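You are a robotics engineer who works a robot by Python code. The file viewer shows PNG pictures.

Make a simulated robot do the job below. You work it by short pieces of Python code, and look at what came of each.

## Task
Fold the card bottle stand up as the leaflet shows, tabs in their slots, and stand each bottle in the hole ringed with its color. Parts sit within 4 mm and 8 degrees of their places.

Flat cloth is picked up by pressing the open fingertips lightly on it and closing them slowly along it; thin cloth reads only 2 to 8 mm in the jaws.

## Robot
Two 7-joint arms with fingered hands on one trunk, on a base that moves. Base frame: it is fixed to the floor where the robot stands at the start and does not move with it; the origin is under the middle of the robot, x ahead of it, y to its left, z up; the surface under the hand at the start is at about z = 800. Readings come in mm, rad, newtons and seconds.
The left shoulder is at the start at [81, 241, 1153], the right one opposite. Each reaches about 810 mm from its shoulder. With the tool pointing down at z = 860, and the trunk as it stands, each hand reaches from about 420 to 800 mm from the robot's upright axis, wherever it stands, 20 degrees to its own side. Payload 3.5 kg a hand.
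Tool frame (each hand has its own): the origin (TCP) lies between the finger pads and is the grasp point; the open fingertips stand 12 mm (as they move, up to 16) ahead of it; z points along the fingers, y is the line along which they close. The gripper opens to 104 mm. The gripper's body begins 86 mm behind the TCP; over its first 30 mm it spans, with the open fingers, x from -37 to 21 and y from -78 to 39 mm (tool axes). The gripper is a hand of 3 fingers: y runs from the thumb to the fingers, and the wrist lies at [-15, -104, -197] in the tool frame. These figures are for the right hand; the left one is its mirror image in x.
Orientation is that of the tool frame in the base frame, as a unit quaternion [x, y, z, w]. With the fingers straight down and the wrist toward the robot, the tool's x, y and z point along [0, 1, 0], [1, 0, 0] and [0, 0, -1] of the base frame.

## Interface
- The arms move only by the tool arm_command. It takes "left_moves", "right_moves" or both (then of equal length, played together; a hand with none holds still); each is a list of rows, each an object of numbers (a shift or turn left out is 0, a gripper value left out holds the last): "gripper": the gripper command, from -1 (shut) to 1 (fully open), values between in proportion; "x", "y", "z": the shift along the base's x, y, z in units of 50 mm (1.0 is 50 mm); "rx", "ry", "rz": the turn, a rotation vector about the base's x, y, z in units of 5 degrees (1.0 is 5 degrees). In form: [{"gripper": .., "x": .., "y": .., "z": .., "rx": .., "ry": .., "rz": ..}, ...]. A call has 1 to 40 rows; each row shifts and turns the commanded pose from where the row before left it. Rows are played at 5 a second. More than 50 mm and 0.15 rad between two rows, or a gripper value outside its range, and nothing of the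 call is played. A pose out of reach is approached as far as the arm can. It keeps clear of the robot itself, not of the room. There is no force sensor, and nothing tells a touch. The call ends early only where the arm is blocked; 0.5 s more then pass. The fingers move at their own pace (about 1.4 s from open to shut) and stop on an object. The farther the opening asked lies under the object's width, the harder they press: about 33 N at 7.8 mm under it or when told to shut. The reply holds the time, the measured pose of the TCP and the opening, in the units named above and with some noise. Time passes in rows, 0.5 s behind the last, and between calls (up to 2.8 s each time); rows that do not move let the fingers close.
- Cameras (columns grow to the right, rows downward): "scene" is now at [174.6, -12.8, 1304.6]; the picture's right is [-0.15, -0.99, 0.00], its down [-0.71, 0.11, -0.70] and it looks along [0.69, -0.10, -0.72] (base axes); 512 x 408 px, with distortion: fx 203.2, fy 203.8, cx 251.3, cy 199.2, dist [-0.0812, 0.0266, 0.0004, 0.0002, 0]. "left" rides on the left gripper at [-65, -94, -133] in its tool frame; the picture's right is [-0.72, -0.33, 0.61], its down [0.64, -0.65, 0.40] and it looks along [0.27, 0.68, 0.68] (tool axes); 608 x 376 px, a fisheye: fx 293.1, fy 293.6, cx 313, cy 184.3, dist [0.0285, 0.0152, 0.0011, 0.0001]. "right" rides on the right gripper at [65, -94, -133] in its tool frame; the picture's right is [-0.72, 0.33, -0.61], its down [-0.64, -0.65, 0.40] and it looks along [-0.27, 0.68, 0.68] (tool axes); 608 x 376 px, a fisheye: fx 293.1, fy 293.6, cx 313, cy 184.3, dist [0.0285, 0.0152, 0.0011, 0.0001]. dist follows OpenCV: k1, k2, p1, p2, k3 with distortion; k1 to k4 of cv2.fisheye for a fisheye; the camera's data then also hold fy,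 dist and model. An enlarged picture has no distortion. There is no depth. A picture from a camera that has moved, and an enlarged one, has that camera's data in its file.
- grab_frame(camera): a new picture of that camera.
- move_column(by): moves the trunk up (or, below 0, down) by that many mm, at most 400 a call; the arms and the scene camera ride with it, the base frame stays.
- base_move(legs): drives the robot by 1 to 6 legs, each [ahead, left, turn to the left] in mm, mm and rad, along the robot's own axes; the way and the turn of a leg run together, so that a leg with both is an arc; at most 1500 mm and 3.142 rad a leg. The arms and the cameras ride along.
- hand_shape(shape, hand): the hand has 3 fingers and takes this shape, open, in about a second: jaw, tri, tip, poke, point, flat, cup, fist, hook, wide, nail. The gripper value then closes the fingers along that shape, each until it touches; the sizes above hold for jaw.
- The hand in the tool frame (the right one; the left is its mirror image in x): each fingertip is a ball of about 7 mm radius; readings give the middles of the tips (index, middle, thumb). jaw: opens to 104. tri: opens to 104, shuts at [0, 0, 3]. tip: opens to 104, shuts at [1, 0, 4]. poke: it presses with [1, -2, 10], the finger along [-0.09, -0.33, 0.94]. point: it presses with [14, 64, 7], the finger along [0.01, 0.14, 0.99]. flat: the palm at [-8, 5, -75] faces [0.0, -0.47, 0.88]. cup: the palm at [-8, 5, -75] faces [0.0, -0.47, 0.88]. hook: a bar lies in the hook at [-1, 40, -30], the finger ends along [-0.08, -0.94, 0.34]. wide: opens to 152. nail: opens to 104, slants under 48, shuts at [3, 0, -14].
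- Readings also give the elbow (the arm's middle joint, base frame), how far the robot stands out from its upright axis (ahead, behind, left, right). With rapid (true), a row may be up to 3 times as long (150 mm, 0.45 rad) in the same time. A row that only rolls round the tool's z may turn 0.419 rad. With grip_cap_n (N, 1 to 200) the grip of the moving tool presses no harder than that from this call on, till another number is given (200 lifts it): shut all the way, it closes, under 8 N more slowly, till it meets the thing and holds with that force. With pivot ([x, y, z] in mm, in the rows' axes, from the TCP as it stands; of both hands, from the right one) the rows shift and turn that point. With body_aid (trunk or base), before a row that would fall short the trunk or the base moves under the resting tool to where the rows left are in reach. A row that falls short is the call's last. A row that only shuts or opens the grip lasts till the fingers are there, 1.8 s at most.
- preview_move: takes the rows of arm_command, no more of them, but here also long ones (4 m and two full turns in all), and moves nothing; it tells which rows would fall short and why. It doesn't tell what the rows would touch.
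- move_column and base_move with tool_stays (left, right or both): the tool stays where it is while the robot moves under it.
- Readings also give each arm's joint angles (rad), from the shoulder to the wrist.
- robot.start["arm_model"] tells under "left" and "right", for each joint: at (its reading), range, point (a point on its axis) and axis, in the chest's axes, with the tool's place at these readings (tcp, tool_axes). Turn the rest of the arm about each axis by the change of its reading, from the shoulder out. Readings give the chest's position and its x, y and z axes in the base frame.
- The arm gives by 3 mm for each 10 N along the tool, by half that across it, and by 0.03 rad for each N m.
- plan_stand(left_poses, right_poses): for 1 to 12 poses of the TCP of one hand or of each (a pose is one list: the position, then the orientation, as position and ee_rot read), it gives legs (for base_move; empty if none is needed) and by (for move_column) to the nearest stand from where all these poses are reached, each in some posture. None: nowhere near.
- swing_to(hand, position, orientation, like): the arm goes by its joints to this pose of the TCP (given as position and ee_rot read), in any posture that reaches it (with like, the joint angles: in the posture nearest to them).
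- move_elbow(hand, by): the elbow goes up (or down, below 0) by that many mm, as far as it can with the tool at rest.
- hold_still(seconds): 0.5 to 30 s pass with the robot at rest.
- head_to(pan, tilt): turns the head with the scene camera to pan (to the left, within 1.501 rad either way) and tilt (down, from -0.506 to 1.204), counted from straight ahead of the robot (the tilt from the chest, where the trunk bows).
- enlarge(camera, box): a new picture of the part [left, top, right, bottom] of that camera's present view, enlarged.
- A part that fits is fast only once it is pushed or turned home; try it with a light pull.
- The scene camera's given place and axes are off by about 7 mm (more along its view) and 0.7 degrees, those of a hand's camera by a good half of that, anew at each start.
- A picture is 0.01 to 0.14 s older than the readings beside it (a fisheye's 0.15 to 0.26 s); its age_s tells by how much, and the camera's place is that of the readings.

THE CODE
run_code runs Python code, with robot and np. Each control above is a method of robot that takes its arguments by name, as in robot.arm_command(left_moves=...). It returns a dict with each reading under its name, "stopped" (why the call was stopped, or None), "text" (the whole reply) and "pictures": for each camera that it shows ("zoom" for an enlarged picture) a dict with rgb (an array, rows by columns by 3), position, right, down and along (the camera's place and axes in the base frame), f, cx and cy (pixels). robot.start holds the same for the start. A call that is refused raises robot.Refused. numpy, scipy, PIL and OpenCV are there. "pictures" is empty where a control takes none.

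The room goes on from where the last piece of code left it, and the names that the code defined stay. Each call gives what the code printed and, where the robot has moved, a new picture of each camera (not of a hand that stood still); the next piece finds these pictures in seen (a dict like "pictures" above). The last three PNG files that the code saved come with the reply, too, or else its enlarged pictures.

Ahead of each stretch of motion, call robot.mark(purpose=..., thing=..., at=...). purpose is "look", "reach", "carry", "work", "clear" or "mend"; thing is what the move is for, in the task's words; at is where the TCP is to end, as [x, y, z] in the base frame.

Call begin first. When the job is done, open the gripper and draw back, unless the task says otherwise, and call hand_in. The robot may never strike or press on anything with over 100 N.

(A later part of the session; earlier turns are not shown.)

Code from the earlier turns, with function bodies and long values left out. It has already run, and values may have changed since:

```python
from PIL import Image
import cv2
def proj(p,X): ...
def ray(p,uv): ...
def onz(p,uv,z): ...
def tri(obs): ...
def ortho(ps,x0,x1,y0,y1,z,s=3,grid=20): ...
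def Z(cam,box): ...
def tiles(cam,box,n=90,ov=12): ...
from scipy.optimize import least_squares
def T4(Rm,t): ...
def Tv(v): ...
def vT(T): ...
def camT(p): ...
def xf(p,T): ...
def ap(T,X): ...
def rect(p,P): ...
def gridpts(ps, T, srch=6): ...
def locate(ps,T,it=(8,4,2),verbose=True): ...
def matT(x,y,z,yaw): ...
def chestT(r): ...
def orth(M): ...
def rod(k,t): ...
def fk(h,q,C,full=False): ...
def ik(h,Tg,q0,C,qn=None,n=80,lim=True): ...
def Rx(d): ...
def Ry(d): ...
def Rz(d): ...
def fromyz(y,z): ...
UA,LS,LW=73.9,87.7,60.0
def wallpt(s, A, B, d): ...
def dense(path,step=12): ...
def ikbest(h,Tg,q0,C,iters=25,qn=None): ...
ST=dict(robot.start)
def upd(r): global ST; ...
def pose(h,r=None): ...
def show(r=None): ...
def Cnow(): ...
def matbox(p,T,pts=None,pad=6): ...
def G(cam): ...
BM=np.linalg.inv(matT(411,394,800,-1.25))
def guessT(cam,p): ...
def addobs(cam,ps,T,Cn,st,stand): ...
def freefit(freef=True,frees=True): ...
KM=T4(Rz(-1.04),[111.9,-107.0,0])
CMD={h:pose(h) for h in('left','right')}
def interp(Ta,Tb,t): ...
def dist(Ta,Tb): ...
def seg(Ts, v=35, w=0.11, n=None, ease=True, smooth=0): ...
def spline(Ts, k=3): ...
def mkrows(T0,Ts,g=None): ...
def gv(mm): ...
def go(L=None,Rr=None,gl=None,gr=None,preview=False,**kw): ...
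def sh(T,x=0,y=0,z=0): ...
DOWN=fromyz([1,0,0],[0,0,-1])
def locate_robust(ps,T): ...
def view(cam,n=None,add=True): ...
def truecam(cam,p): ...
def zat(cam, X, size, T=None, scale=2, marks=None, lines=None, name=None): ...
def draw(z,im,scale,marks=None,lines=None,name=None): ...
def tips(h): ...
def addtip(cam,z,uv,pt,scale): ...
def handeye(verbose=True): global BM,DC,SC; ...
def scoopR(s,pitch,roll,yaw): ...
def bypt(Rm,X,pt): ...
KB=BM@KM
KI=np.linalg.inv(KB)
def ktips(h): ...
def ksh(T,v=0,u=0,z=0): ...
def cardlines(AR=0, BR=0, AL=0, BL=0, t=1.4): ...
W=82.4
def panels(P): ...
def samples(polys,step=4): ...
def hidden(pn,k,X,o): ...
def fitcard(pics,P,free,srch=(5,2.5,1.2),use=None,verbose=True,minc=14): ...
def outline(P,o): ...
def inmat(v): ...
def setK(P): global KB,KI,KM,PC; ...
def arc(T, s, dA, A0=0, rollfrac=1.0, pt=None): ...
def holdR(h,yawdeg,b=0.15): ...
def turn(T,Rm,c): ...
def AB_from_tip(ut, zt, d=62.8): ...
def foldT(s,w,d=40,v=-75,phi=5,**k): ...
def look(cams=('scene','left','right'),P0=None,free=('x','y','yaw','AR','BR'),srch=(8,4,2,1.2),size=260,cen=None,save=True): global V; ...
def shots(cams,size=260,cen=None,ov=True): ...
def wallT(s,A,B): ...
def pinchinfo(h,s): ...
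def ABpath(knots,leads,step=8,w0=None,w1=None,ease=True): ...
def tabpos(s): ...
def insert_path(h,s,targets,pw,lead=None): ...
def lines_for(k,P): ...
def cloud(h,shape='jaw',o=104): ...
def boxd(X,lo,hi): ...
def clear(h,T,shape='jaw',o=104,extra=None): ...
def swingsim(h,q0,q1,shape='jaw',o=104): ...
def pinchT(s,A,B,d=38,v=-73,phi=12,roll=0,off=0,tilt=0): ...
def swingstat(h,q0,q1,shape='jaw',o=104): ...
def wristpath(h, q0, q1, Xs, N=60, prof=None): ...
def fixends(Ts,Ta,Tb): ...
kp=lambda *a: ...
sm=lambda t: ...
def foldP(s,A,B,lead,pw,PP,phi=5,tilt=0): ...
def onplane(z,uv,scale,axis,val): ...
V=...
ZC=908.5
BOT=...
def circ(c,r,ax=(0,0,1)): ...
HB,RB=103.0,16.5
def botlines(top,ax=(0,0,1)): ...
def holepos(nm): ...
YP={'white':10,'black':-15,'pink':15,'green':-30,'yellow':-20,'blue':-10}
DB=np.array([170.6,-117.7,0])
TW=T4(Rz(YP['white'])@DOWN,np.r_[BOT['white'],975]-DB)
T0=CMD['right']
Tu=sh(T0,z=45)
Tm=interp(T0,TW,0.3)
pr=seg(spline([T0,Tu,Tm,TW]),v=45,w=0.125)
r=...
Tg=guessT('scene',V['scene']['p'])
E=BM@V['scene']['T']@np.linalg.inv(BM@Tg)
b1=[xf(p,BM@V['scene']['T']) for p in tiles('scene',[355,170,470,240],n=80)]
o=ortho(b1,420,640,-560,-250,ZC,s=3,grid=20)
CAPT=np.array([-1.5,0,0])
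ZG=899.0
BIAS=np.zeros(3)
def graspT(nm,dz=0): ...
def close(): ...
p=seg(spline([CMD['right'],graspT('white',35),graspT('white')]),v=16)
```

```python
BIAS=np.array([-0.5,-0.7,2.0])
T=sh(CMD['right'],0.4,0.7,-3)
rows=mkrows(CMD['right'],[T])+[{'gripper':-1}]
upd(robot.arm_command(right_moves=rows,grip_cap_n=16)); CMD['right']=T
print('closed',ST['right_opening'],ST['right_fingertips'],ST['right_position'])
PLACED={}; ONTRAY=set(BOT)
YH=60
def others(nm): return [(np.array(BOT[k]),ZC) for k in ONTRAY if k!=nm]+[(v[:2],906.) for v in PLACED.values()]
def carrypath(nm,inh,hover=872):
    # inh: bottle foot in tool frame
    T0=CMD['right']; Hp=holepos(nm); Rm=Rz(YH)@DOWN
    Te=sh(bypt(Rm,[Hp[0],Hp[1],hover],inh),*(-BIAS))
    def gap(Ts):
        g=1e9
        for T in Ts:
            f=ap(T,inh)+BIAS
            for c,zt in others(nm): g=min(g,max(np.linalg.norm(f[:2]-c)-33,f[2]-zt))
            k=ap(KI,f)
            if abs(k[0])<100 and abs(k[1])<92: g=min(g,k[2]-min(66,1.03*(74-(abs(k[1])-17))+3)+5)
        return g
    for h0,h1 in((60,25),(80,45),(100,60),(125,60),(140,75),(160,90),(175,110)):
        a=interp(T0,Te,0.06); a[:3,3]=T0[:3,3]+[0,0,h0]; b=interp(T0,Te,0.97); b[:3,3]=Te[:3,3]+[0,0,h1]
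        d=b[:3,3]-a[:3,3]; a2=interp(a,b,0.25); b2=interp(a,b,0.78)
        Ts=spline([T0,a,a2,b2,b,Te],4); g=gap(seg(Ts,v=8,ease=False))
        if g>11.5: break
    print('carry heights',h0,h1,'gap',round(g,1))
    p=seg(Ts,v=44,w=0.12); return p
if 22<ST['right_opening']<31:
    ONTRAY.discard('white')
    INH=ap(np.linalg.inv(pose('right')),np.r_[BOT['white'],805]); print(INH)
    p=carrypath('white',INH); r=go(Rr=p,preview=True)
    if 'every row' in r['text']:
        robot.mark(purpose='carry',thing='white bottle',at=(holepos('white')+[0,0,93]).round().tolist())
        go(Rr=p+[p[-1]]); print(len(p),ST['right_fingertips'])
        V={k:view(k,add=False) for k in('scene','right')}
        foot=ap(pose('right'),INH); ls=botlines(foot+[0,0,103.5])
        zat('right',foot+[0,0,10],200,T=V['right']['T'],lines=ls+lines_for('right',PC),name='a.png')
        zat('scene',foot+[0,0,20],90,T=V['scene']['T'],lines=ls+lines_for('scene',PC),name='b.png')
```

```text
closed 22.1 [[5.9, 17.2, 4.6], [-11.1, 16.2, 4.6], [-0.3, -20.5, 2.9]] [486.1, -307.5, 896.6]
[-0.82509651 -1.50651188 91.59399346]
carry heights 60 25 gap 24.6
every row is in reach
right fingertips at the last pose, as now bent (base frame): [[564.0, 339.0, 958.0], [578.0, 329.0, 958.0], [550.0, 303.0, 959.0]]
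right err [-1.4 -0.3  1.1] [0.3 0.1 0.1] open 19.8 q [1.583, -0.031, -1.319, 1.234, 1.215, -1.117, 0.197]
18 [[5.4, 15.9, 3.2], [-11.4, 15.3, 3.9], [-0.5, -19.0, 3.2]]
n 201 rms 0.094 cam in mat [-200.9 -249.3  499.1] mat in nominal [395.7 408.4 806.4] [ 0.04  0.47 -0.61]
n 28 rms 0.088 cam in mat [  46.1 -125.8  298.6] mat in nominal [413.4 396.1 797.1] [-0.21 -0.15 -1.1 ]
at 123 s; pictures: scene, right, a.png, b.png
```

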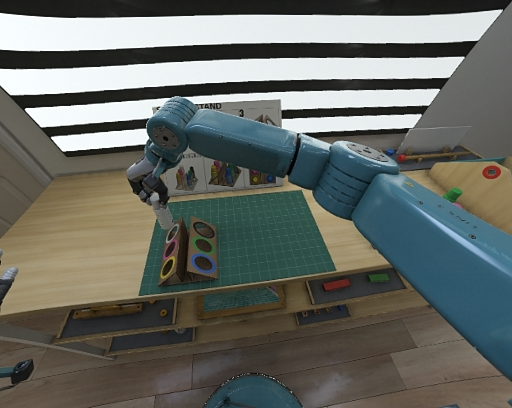

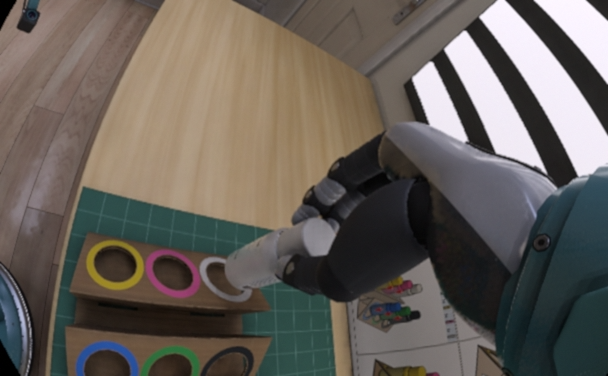

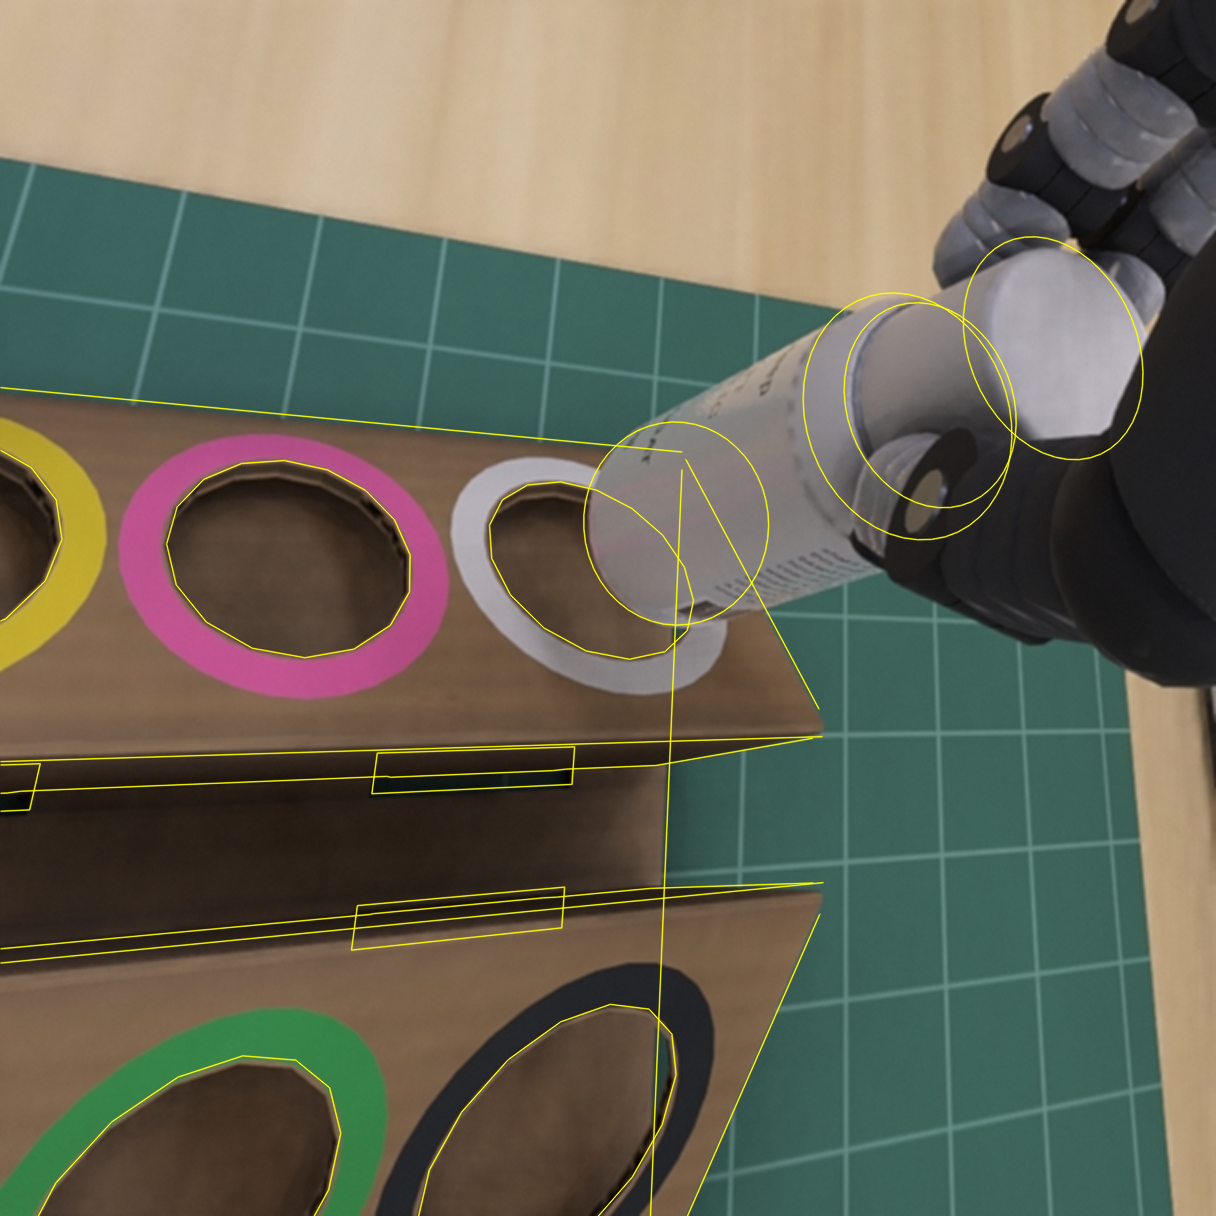

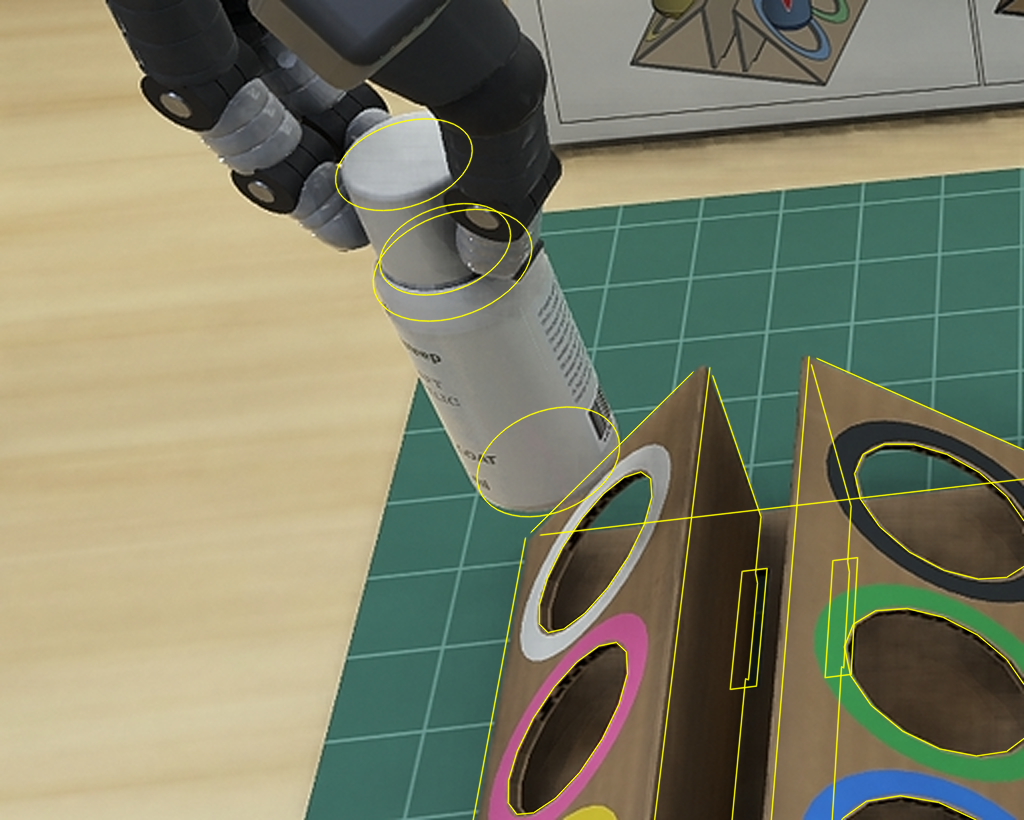

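```python
def botsil(x,o):
    foot=x[:3]; ax=np.array([x[3],x[4],1.]); ax/=np.linalg.norm(ax); d=o-foot; d-=ax*(d@ax); D=np.linalg.norm(d); d/=D; e=np.cross(ax,d); P=[];N=[]
    for r_,hs in((RB,np.arange(5,70,3.)),(13.5,np.arange(80,101,3.))):
        c=r_/D; s=np.sqrt(1-c*c)
        for sg in(-1,1):
            n=d*c+e*s*sg
            for h in hs: P.append(foot+ax*h+n*r_); N.append(n)
    for t in np.radians(np.arange(-70,71,7)):
        n=d*np.cos(t)+e*np.sin(t); P.append(foot+ax*1.2+n*(RB-.3)); N.append(n*0.5-ax)
        n=-n; P.append(foot+ax*(103.5-.3)+n*13.2); N.append(n*0.5+ax)
    return np.array(P),np.array(N)
def fitbot(pics,foot,tilt=(0,0),srch=(3,1.8,1.0),verbose=True):
    x=np.r_[foot,tilt].astype(float); x0=x.copy()
    for sr in srch:
        M=[]
        for p in pics:
            im=cv2.GaussianBlur(p['rgb'].astype(np.float32),(0,0),0.9); h,w=im.shape[:2]; Pp,N=botsil(x,p['position']); uv=proj(p,Pp); px=p['f']/((Pp-p['position'])@p['along'])
            vd=Pp-p['position']; vd/=np.linalg.norm(vd,axis=1)[:,None]
            Pt=np.roll(Pp,-1,0); n2=proj(p,Pp+0.3*N)-uv
            ax=np.array([x[3],x[4],1.]); rad=N-np.outer(N@ax,ax); tg=np.where((np.abs(N@ax)<0.1)[:,None],ax,np.cross(ax,rad)); t2=proj(p,Pp+0.3*tg)-uv; t2/=np.linalg.norm(t2,axis=1)[:,None]
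            nn=np.c_[-t2[:,1],t2[:,0]]; n2=nn*np.sign((nn*n2).sum(1))[:,None]; idx=[];U=[]
            for i in range(len(Pp)):
                r_=max(3,sr*px[i]); ts=np.arange(-r_-2,r_+2.01,.5); pts=(uv[i]+ts[:,None]*n2[i]).astype(np.float32)
                if pts.min()<0 or pts[:,0].max()>w-1 or pts[:,1].max()>h-1: continue
                pr=cv2.remap(im,pts[None,:,0],pts[None,:,1],cv2.INTER_LINEAR)[0]; g=np.linalg.norm(pr[4:]-pr[:-4],axis=1); j=int(g.argmax())
                if g[j]<10 or j<1 or j>len(g)-2: continue
                idx.append(i);U.append(uv[i]+ts[j+2]*n2[i])
            if idx: M.append((p,np.array(idx),np.array(U),n2[idx],px[idx]))
        def f(y): return np.concatenate([((proj(p,botsil(y,p['position'])[0][i])-U)*n).sum(1)/px for p,i,U,n,px in M]+[(y-x0)*[.1,.1,.25,8,8]])
        s=least_squares(f,x,loss='cauchy',f_scale=max(0.25,sr/4),x_scale=[1,1,1,.01,.01]); x=s.x
    if verbose: print('bottle foot',x[:3].round(1),'shift',(x-x0)[:3].round(1),'tilt',np.degrees(x[3:]).round(1),'n',[len(m[1]) for m in M],'med',np.median(np.abs(s.fun)).round(2))
    return x
def measure_held(nm,inh,pics=True):
    global V
    V={k:view(k,add=False) for k in('scene','right')}
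    foot=ap(pose('right'),inh)
    zs=[zat('right',foot+[0,0,35],190,T=V['right']['T'])[0],zat('scene',foot+[0,0,35],70,T=V['scene']['T'])[0]]
    # stand pose from the same two cameras
    cs=[]
    for k in V:
        pts=ap(KM,[[a,b,c] for a in(-W,W) for b,c in((-UA,0),(UA,0),(0,65))]); box=matbox(V[k]['p'],V[k]['T'],pts,pad=8)
        if box and V[k]['ok']: cs+=[xf(p,V[k]['T']) for p in tiles(k,box,n=90 if k=='scene' else 200)]
    setK(fitcard(cs,PC,['x','y','yaw'],srch=(3,1.5,1.0)))
    x=fitbot(zs,foot); ax=np.r_[x[3:],1]; ax/=np.linalg.norm(ax); Hp=holepos(nm)
    print('foot - hole',(x[:3]-Hp).round(1))
    if pics:
        for z,n_ in zip(zs,('a.png','b.png')):
            draw(z,cv2.resize(z['rgb'],None,fx=1.5,fy=1.5,interpolation=cv2.INTER_CUBIC),1.5,lines=botlines(x[:3]+ax*103.5,ax)+[ap(BM,l) for l in outline(PC,ap(np.linalg.inv(BM),z['position']))],name=n_)
    return x
xb=measure_held('white',INH)
```

```text
n 201 rms 0.095 cam in mat [-200.9 -249.3  499.1] mat in nominal [395.7 408.4 806.4] [ 0.04  0.47 -0.61]
n 28 rms 0.088 cam in mat [  46.1 -125.8  298.6] mat in nominal [413.4 396.1 797.1] [-0.21 -0.15 -1.1 ]
{'x': 99.69, 'y': -118.01, 'yaw': 0.73, 'AR': 134.42, 'BR': 134.7, 'AL': 134.51, 'BL': 135.8} med 0.24 {'base': 61, 'slope-1': 109, 'slope1': 168, 'wall1': 27, 'wall-1': 16}
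bottle foot [558.3 319.1 874.2] shift [-0.8 -0.3  3.1] tilt [ 0.1 -0.9] n [79, 83] med 0.3
foot - hole [-1.6  0.7 71.4]
at 123 s; pictures: a.png, b.png
```

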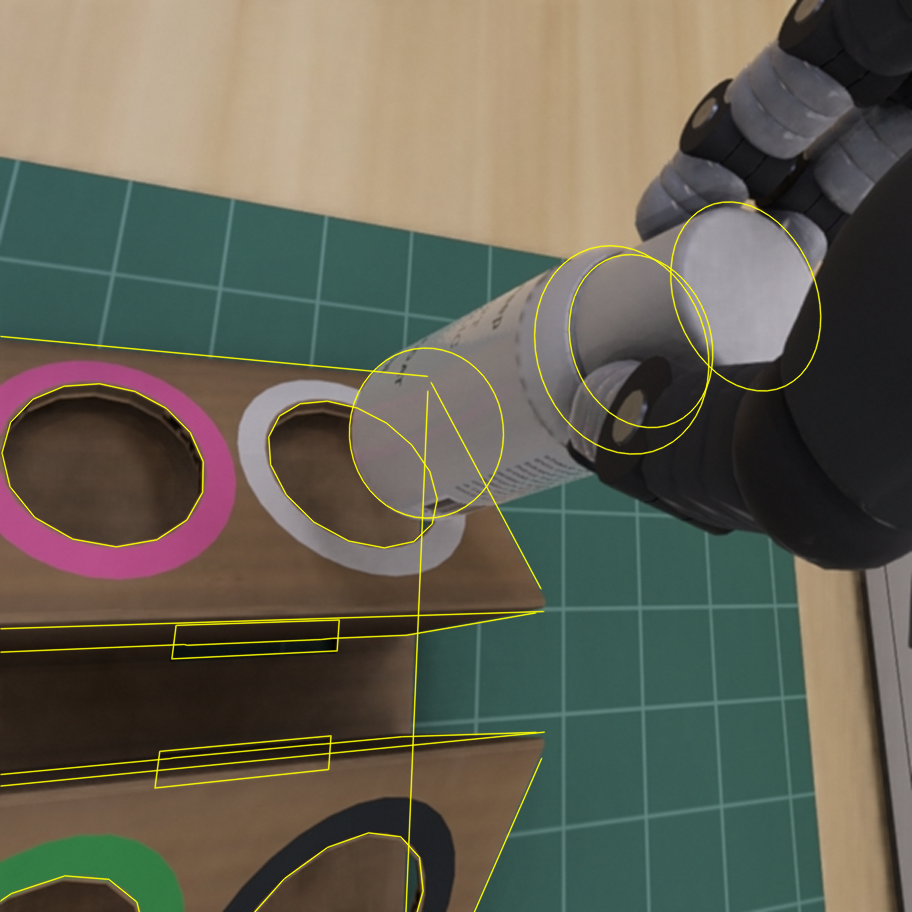

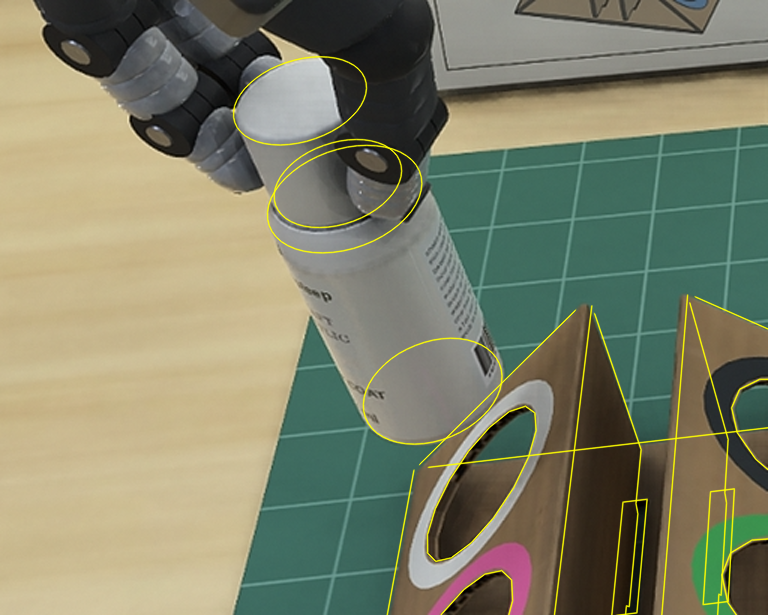

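```python
import inspect
print(CMD['right'], pose('right'), xb, holepos('white'), ONTRAY, PLACED)
```

```text
[[-8.66025404e-01  5.00000000e-01  0.00000000e+00  5.60558330e+02]
 [ 5.00000000e-01  8.66025404e-01  0.00000000e+00  3.20974741e+02]
 [ 0.00000000e+00  0.00000000e+00 -1.00000000e+00  9.61593993e+02]
 [ 0.00000000e+00  0.00000000e+00  0.00000000e+00  1.00000000e+00]] [[-8.66833379e-01  4.98597114e-01 -9.00247568e-04  5.59200000e+02]
 [ 4.98589112e-01  8.66827378e-01  4.38120483e-03  3.20700000e+02]
 [ 2.96481532e-03  3.34892095e-03 -9.99989997e-01  9.62700000e+02]
 [ 0.00000000e+00  0.00000000e+00  0.00000000e+00  1.00000000e+00]] [ 5.58295087e+02  3.19056605e+02  8.74200373e+02  1.38548107e-03
 -1.56255801e-02] [559.90869745 318.33012826 802.80594294] {'green', 'yellow', 'pink', 'blue', 'black'} {}
at 123 s; pictures: none, as the robot has not moved
```

```python
def lower(nm,xb,extra=0.3):
    Hp=holepos(nm); T0=CMD['right']; d=Hp-xb[:3]
    d[:2]-=xb[3:5]*20
    a=sh(T0,d[0],d[1],-14); e=sh(T0,d[0],d[1],d[2]-extra)
    dz=e[2,3]-a[2,3]
    p=[sh(T0,d[0]*.6,d[1]*.6,-4),a]+[sh(a,0,0,dz*f) for f in(0.26,0.52,0.74,0.89,0.97,1.0)]
    robot.mark(purpose='carry',thing=nm+' bottle',at=[float(v) for v in e[:3,3]])
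    return go(Rr=p+[p[-1]])
r=lower('white',xb)
xb2=measure_held('white',INH)
```

```text
right err [0.3 2.2 2.9] [-0.  -0.1  0.1] open 19.9 q [1.515, -0.033, -1.457, 1.183, 1.201, -0.958, 0.192]
n 192 rms 0.095 cam in mat [-201.4 -249.5  499.2] mat in nominal [395.7 408.5 806.4] [ 0.04  0.48 -0.61]
n 32 rms 0.03 cam in mat [  48.4 -125.5  229.7] mat in nominal [412.2 394.8 795.4] [-0.67 -0.06 -0.98]
{'x': 102.22, 'y': -116.68, 'yaw': -0.4, 'AR': 134.42, 'BR': 134.7, 'AL': 134.51, 'BL': 135.8} med 0.21 {'base': 57, 'slope-1': 107, 'slope1': 160, 'wall1': 43, 'wall-1': 14}
bottle foot [565.4 321.6 801.3] shift [2.9 0.6 0.1] tilt [ 0.1 -0.7] n [53, 54] med 0.15
foot - hole [ 2.1  3.  -1.5]
at 125 s; pictures: scene, right, a.png, b.png
```

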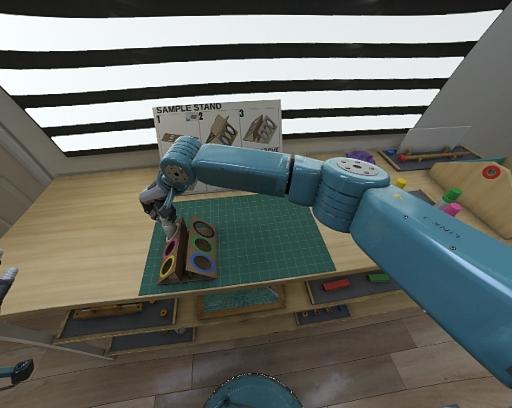

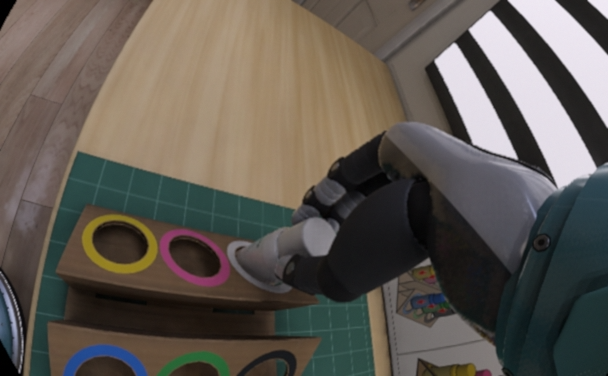

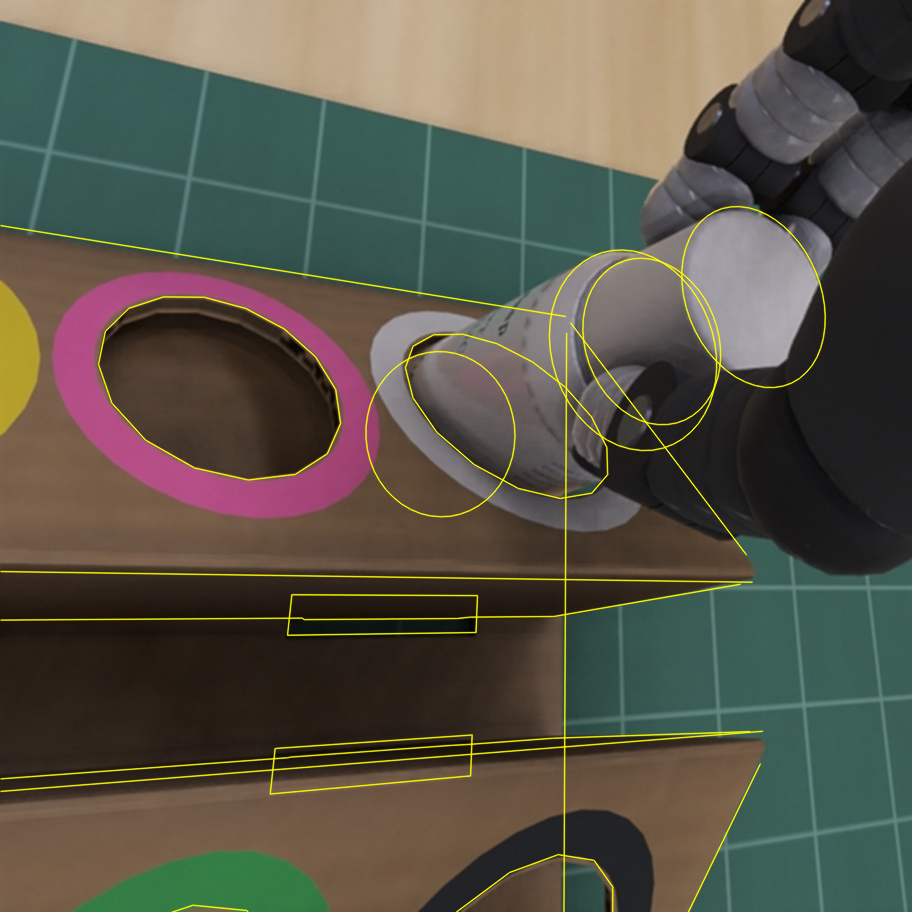

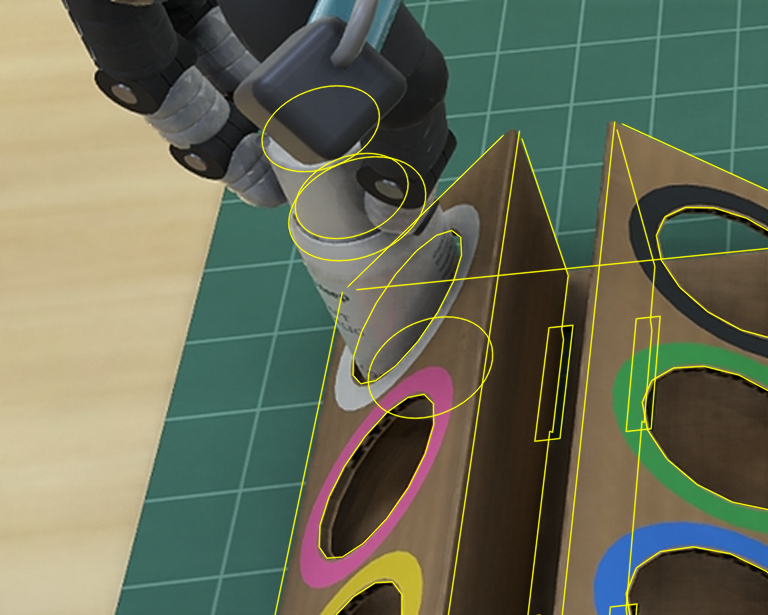

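```python
def fitcam(pics,T,P,srch=(4,2,1.2)):
    pass
Vs=view('scene',add=False)
pts=ap(KM,[[a,b,c] for a in(-W,W) for b,c in((-UA,0),(UA,0),(0,65))])
cs=[xf(p,Vs['T']) for p in tiles('scene',matbox(Vs['p'],Vs['T'],pts,pad=8),n=90)]
Ps=fitcard(cs,PC,['x','y','yaw'],srch=(4,2,1.0))
Ps2=fitcard(cs,PC,['x','y','yaw','AR','AL'],srch=(4,2,1.0))
Vr=view('right',add=False)
cr=[xf(p,Vr['T']) for p in tiles('right',matbox(Vr['p'],Vr['T'],pts,pad=8),n=200)]
Pr=fitcard(cr,PC,['x','y','yaw'],srch=(4,2,1.0))
setK(Ps); xb2=measure_held('white',INH,pics=False); print(pose('right')[:3,3])
```

```text
n 192 rms 0.095 cam in mat [-201.4 -249.5  499.2] mat in nominal [395.7 408.5 806.4] [ 0.04  0.48 -0.61]
{'x': 102.22, 'y': -116.53, 'yaw': -0.43, 'AR': 134.42, 'BR': 134.7, 'AL': 134.51, 'BL': 135.8} med 0.25 {'base': 35, 'slope-1': 90, 'slope1': 84, 'wall1': 26, 'wall-1': 15}
{'x': 102.29, 'y': -116.38, 'yaw': -0.45, 'AR': 134.55, 'BR': 134.7, 'AL': 134.73, 'BL': 135.8} med 0.22 {'base': 35, 'slope-1': 93, 'slope1': 83, 'wall1': 28, 'wall-1': 15}
n 33 rms 0.031 cam in mat [  48.4 -125.4  229.7] mat in nominal [412.2 394.8 795.4] [-0.66 -0.06 -0.98]
{'x': 102.27, 'y': -116.83, 'yaw': -0.32, 'AR': 134.42, 'BR': 134.7, 'AL': 134.51, 'BL': 135.8} med 0.18 {'base': 23, 'slope-1': 11, 'slope1': 70, 'wall1': 18}
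n 191 rms 0.095 cam in mat [-201.4 -249.5  499.2] mat in nominal [395.7 408.5 806.4] [ 0.04  0.48 -0.61]
n 32 rms 0.03 cam in mat [  48.4 -125.5  229.7] mat in nominal [412.2 394.8 795.4] [-0.67 -0.06 -0.98]
{'x': 102.27, 'y': -116.68, 'yaw': -0.39, 'AR': 134.42, 'BR': 134.7, 'AL': 134.51, 'BL': 135.8} med 0.26 {'base': 64, 'slope-1': 104, 'slope1': 160, 'wall1': 48, 'wall-1': 14}
bottle foot [565.7 321.8 800.9] shift [ 3.2  0.8 -0.3] tilt [ 0.1 -0.6] n [51, 51] med 0.15
foot - hole [ 2.4  3.2 -1.9]
[562.4 322.8 892.8]
at 125 s; pictures: 929_zoom.png, 930_zoom.png, 931_zoom.png
```

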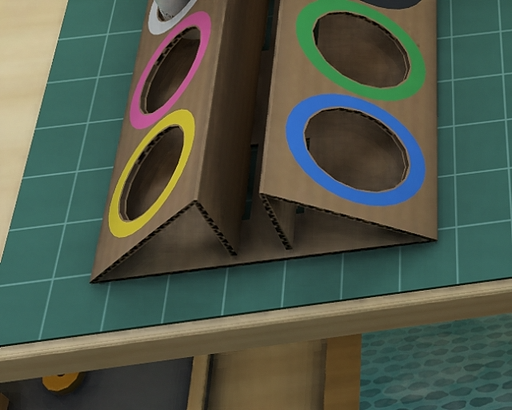

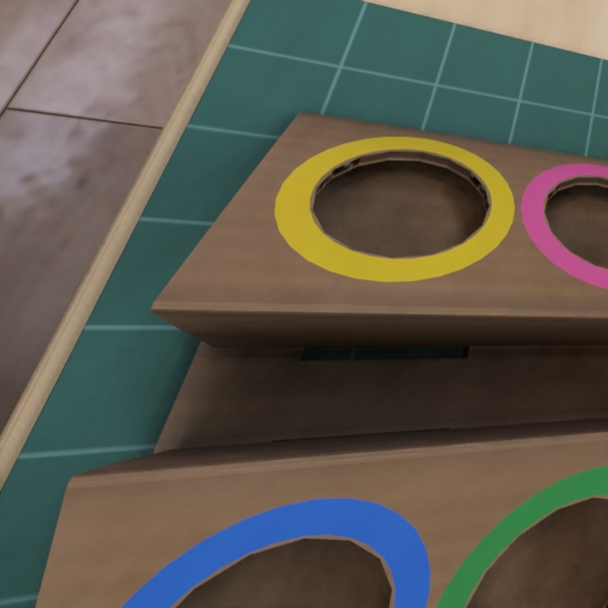

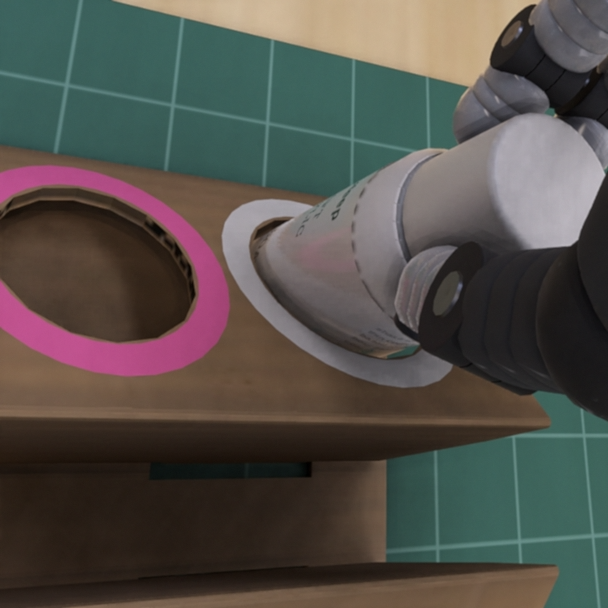

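```python
Vl=view('left',add=False); print(Vl['ok'])
from PIL import Image
Image.fromarray(Vl['p']['rgb']).save('a.png')
print(CAPT,BIAS,INH)
```

```text
False
[-1.5  0.   0. ] [-0.5 -0.7  2. ] [-0.82509651 -1.50651188 91.59399346]
at 125 s; pictures: a.png
```

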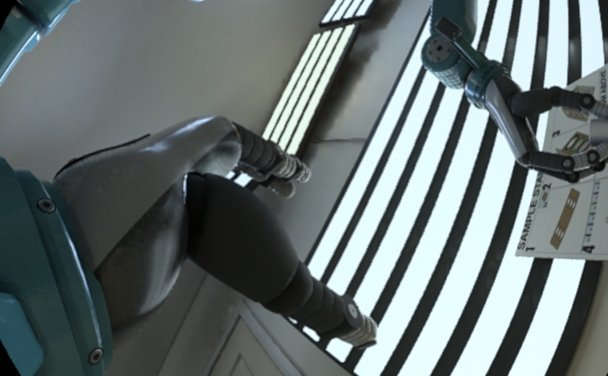

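```python
def release_and_reach(nm,nxt,preview_only=False):
    T0=CMD['right']; Tg=graspT(nxt)
    up=sh(T0,0,0,38); a=interp(T0,Tg,0.04); a[:3,3]=T0[:3,3]+[0,0,75]
    b=interp(T0,Tg,0.97); b[:3,3]=Tg[:3,3]+[0,0,68]
    a2=interp(a,b,0.2); b2=interp(a,b,0.8)
    Ts=spline([T0,up,a,a2,b2,b,graspT(nxt,35),Tg],4)
    p=seg(Ts,v=44,w=0.12)
    # slower first and last stretches
    p=[sh(T0,0,0,8),sh(T0,0,0,24)]+[T for T in p if not(np.linalg.norm(T[:2,3]-T0[:2,3])<30 and T[2,3]<T0[2,3]+36) and not (np.linalg.norm(T[:2,3]-Tg[:2,3])<30 and T[2,3]<Tg[2,3]+30)]+[graspT(nxt,20),graspT(nxt,7),Tg]
    q=[T0]+p; st=[dist(a,b) for a,b in zip(q[:-1],q[1:])]
    # split any too long step
    out=[]
    for a,b,s in zip(q[:-1],q[1:],st):
        k=int(np.ceil(max(s[0]/48,s[1]/0.14))); out+=[interp(a,b,(i+1)/k) for i in range(max(k,1))]
    return out
p=release_and_reach('white','black')
print(len(p)); print(np.array([T[:3,3] for T in p]).round(0))
go(Rr=p,gr=gv(42),preview=True)
```

```text
23
[[ 562.  321.  898.]
 [ 562.  321.  914.]
 [ 562.  321.  944.]
 [ 559.  288.  963.]
 [ 556.  246.  965.]
 [ 553.  204.  965.]
 [ 549.  163.  965.]
 [ 546.  121.  965.]
 [ 542.   79.  965.]
 [ 539.   38.  965.]
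 [ 535.   -4.  965.]
 [ 532.  -46.  965.]
 [ 528.  -88.  965.]
 [ 525. -129.  965.]
 [ 522. -171.  965.]
 [ 518. -213.  965.]
 [ 515. -254.  965.]
 [ 511. -296.  965.]
 [ 508. -338.  963.]
 [ 506. -364.  939.]
 [ 506. -364.  917.]
 [ 506. -364.  904.]
 [ 506. -364.  897.]]
every row is in reach
right fingertips at the last pose, as now bent (base frame): [[522.0, -362.0, 894.0], [518.0, -379.0, 893.0], [488.0, -359.0, 894.0]]
at 125 s; pictures: scene
```

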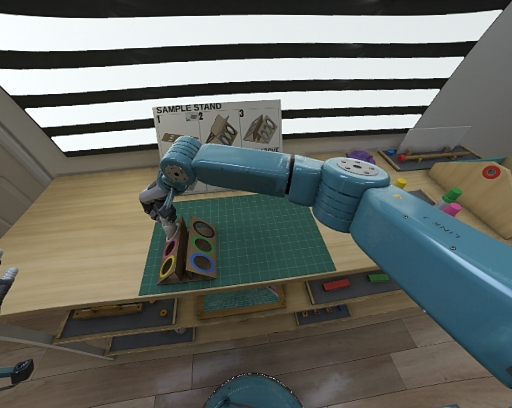

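```python
def prof(Ts,vmax=46,v0=9,v1=6,k0=0.62,k1=0.42,w=0.125):
    c=np.r_[0,np.cumsum([max(dist(a,b)[0],dist(a,b)[1]/w*vmax,1e-6) for a,b in zip(Ts[:-1],Ts[1:])])]; Lg=c[-1]
    s=np.linspace(0,Lg,2000); v=np.minimum(vmax,np.minimum(v0+k0*s,v1+k1*(Lg-s))); t=np.r_[0,np.cumsum(np.diff(s)/v[1:])]
    n=int(np.ceil(t[-1])); out=[]
    for x in np.interp(np.arange(1,n+1)/n*t[-1],t,s):
        i=int(np.clip(np.searchsorted(c,x-1e-9)-1,0,len(Ts)-2)); out.append(interp(Ts[i],Ts[i+1],min(1,(x-c[i])/(c[i+1]-c[i]))))
    return out
def reachpath(nxt):
    T0=CMD['right']; Tg=graspT(nxt)
    up=sh(T0,0,0,40); a=interp(T0,Tg,0.04); a[:3,3]=T0[:3,3]+[0,0,78]
    b=interp(T0,Tg,0.97); b[:3,3]=Tg[:3,3]+[0,0,72]
    return prof(spline([T0,up,a,interp(a,b,0.15),interp(a,b,0.85),b,graspT(nxt,35),Tg],4))
def let_go_and_reach(nm,nxt):
    p=reachpath(nxt); print(len(p),np.array([T[:3,3] for T in p[:6]+p[-8:]]).round(0).tolist())
    r=robot.preview_move(right_moves=mkrows(CMD['right'],p,gv(42))); print(r['text'][:60])
    assert r['text'].startswith('every row')
    robot.mark(purpose='clear',thing=nm+' bottle',at=[float(v) for v in CMD['right'][:3,3]+[0,0,50]])
    upd(robot.arm_command(right_moves=[{'gripper':gv(42)}])); print('opened',ST['right_opening'])
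    PLACED[nm]=holepos(nm)
    robot.mark(purpose='reach',thing=nxt+' bottle',at=[float(v) for v in p[-1][:3,3]])
    return go(Rr=p,gr=gv(42))
r=let_go_and_reach('white','black')
V={k:view(k,add=False) for k in('scene',)}
z,_=zat('scene',holepos('pink')+[0,-30,45],100,T=V['scene']['T'],name='a.png')
z=Z('right',[200,120,420,340]); Image.fromarray(z['rgb']).save('b.png')
```

```text
22 [[562.0, 321.0, 902.0], [562.0, 321.0, 926.0], [561.0, 311.0, 962.0], [558.0, 266.0, 968.0], [554.0, 220.0, 968.0], [550.0, 175.0, 968.0], [516.0, -235.0, 969.0], [512.0, -281.0, 969.0], [509.0, -326.0, 969.0], [506.0, -362.0, 957.0], [506.0, -364.0, 932.0], [506.0, -364.0, 915.0], [506.0, -364.0, 904.0], [506.0, -364.0, 897.0]]
every row is in reach
right fingertips at the last pose, as 
opened 41.1
right err [-0.6 -1.6  1.2] [-0.1  0.1  0. ] open 41.2 q [1.292, 1.599, -1.323, 1.756, 1.19, -0.803, 0.6]
n 207 rms 0.075 cam in mat [-200.3 -249.7  497.6] mat in nominal [395.9 408.4 806.3] [ 0.02  0.47 -0.63]
at 131 s; pictures: scene, right, a.png, b.png
```

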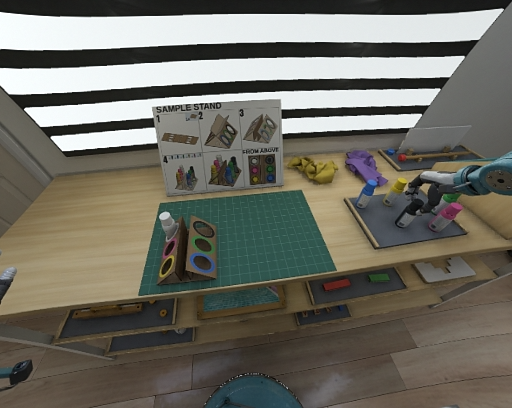

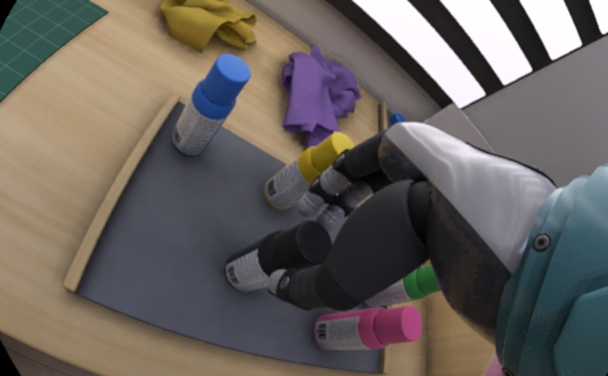

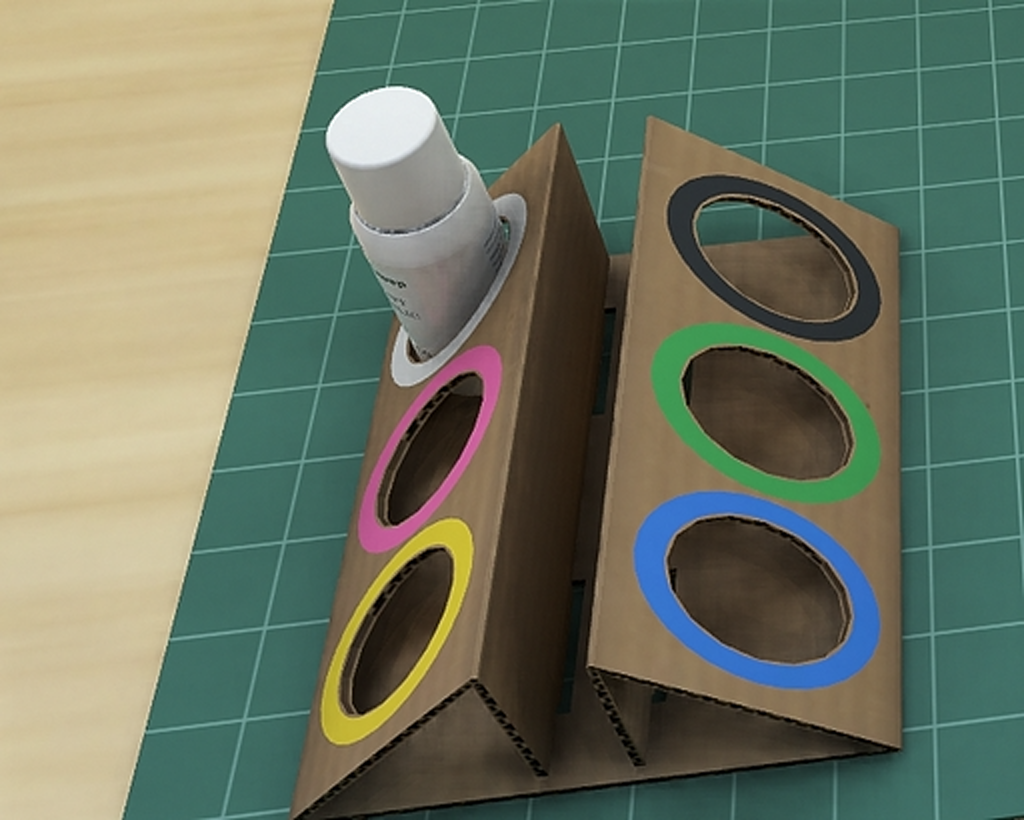

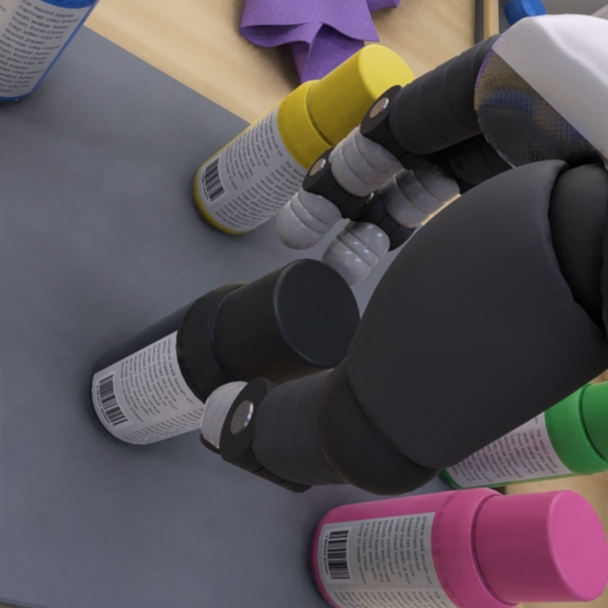

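```python
src=inspect.getsource(fitbot).replace("def fitbot(","def fitbot(").replace("[.1,.1,.25,8,8]","[.1,.1,ZW,8,8]")
ZW=12.0
exec(src)
src=inspect.getsource(measure_held).replace("x=fitbot(zs,foot)","x=fitbot(zs,foot+[0,0,1.2])"); exec(src)
cs=[xf(p,V['scene']['T']) for p in tiles('scene',matbox(V['scene']['p'],V['scene']['T'],ap(KM,[[a,b,c] for a in(-W,W) for b,c in((-UA,0),(UA,0),(0,65))]),pad=8),n=90)]
setK(fitcard(cs,PC,['x','y','yaw'],srch=(3,1.5,1.0)))
PLACED['white']=holepos('white')
def carrypath2(nm,inh,hover=863):
    T0=CMD['right']; Hp=holepos(nm); Rm=Rz(YH)@DOWN
    Te=sh(bypt(Rm,[Hp[0],Hp[1],hover],inh),*(-BIAS2))
    def gap(Ts):
        g=1e9
        for T in Ts:
            f=ap(T,inh)+BIAS2
            for c,zt in others(nm): g=min(g,max(np.linalg.norm(f[:2]-c)-33,f[2]-zt))
            k=ap(KI,f)
            if abs(k[0])<100 and abs(k[1])<92 and np.linalg.norm(f[:2]-Hp[:2])>4: g=min(g,k[2]-min(66,1.03*(74-(abs(k[1])-17))+3)+5)
        return g
    for h0,h1 in((60,40),(80,55),(100,70),(125,70),(140,85),(160,100),(175,120)):
        a=interp(T0,Te,0.06); a[:3,3]=T0[:3,3]+[0,0,h0]; b=interp(T0,Te,0.97); b[:3,3]=Te[:3,3]+[0,0,h1]
        Ts=spline([T0,a,interp(a,b,0.2),interp(a,b,0.85),b,sh(Te,0,0,12),Te],4); g=gap(seg(Ts,v=8,ease=False))
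        if g>11.5: break
    print('carry heights',h0,h1,'gap',round(g,1))
    return prof(Ts,vmax=45,v0=8,k0=0.5,v1=5,k1=0.4)
BIAS2=np.array([0.5,0.8,1.8])
def take_and_carry(nm):
    global INH,xb
    robot.mark(purpose='reach',thing=nm+' bottle',at=[float(v) for v in CMD['right'][:3,3]])
    close(); assert 17<ST['right_opening']<31
    ONTRAY.discard(nm); P=CMD['right'].copy(); P[:3,3]=0.5*(pose('right')[:3,3]+CMD['right'][:3,3]+[-.5,-1.1,1.1])
    INH=ap(np.linalg.inv(P),np.r_[BOT[nm],805]); print('INH',INH.round(1))
    INH[:2]=0.5*(INH[:2]+[-1,-1])
    p=carrypath2(nm,INH); print(len(p),np.array([T[:3,3] for T in p[:6]+p[-8:]]).round(0).tolist())
    r=robot.preview_move(right_moves=mkrows(CMD['right'],p,None)); print(r['text'][:60]); assert r['text'].startswith('every row')
    robot.mark(purpose='carry',thing=nm+' bottle',at=[float(v) for v in p[-1][:3,3]-[0,0,60]])
    go(Rr=p+[p[-1]])
    xb=measure_held(nm,INH)
take_and_carry('black')
```

```text
{'x': 102.18, 'y': -116.65, 'yaw': -0.39, 'AR': 134.42, 'BR': 134.7, 'AL': 134.51, 'BL': 135.8} med 0.23 {'base': 41, 'slope-1': 99, 'slope1': 82, 'wall1': 28, 'wall-1': 15}
closed 20.0 [[7.4, 18.2, 4.5], [-10.9, 17.2, 4.1], [0.9, -18.6, 3.1]] [504.7, -365.6, 897.7]
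INH [-0.9  0.  92.9]
carry heights 60 40 gap 52.4
21 [[506.0, -364.0, 907.0], [506.0, -364.0, 923.0], [506.0, -355.0, 946.0], [510.0, -318.0, 959.0], [514.0, -275.0, 963.0], [518.0, -232.0, 965.0], [549.0, 111.0, 987.0], [553.0, 154.0, 989.0], [556.0, 192.0, 992.0], [559.0, 219.0, 990.0], [560.0, 233.0, 981.0], [560.0, 233.0, 968.0], [560.0, 233.0, 960.0], [560.0, 233.0, 954.0]]
every row is in reach
right fingertips at the last pose, as 
right err [-0.3  1.   0.1] [ 0.2 -0.2 -0.4] open 20.0 q [1.545, 0.25, -1.307, 1.517, 1.241, -1.129, 0.199]
n 192 rms 0.074 cam in mat [-200.3 -249.7  497.5] mat in nominal [395.9 408.5 806.3] [ 0.03  0.47 -0.63]
n 55 rms 0.066 cam in mat [  47.8 -212.   291.9] mat in nominal [411.9 395.7 794.9] [-0.23 -0.11 -1.11]
{'x': 102.2, 'y': -116.74, 'yaw': -0.35, 'AR': 134.42, 'BR': 134.7, 'AL': 134.51, 'BL': 135.8} med 0.22 {'base': 34, 'slope-1': 185, 'slope1': 153, 'wall1': 71, 'wall-1': 15}
bottle foot [564.7 235.4 862.5] shift [4.3 2.4 0. ] tilt [-0.5 -0.9] n [65, 62] med 0.28
foot - hole [ 3.7  3.  59.7]
at 137 s; pictures: scene, right, a.png, b.png
```

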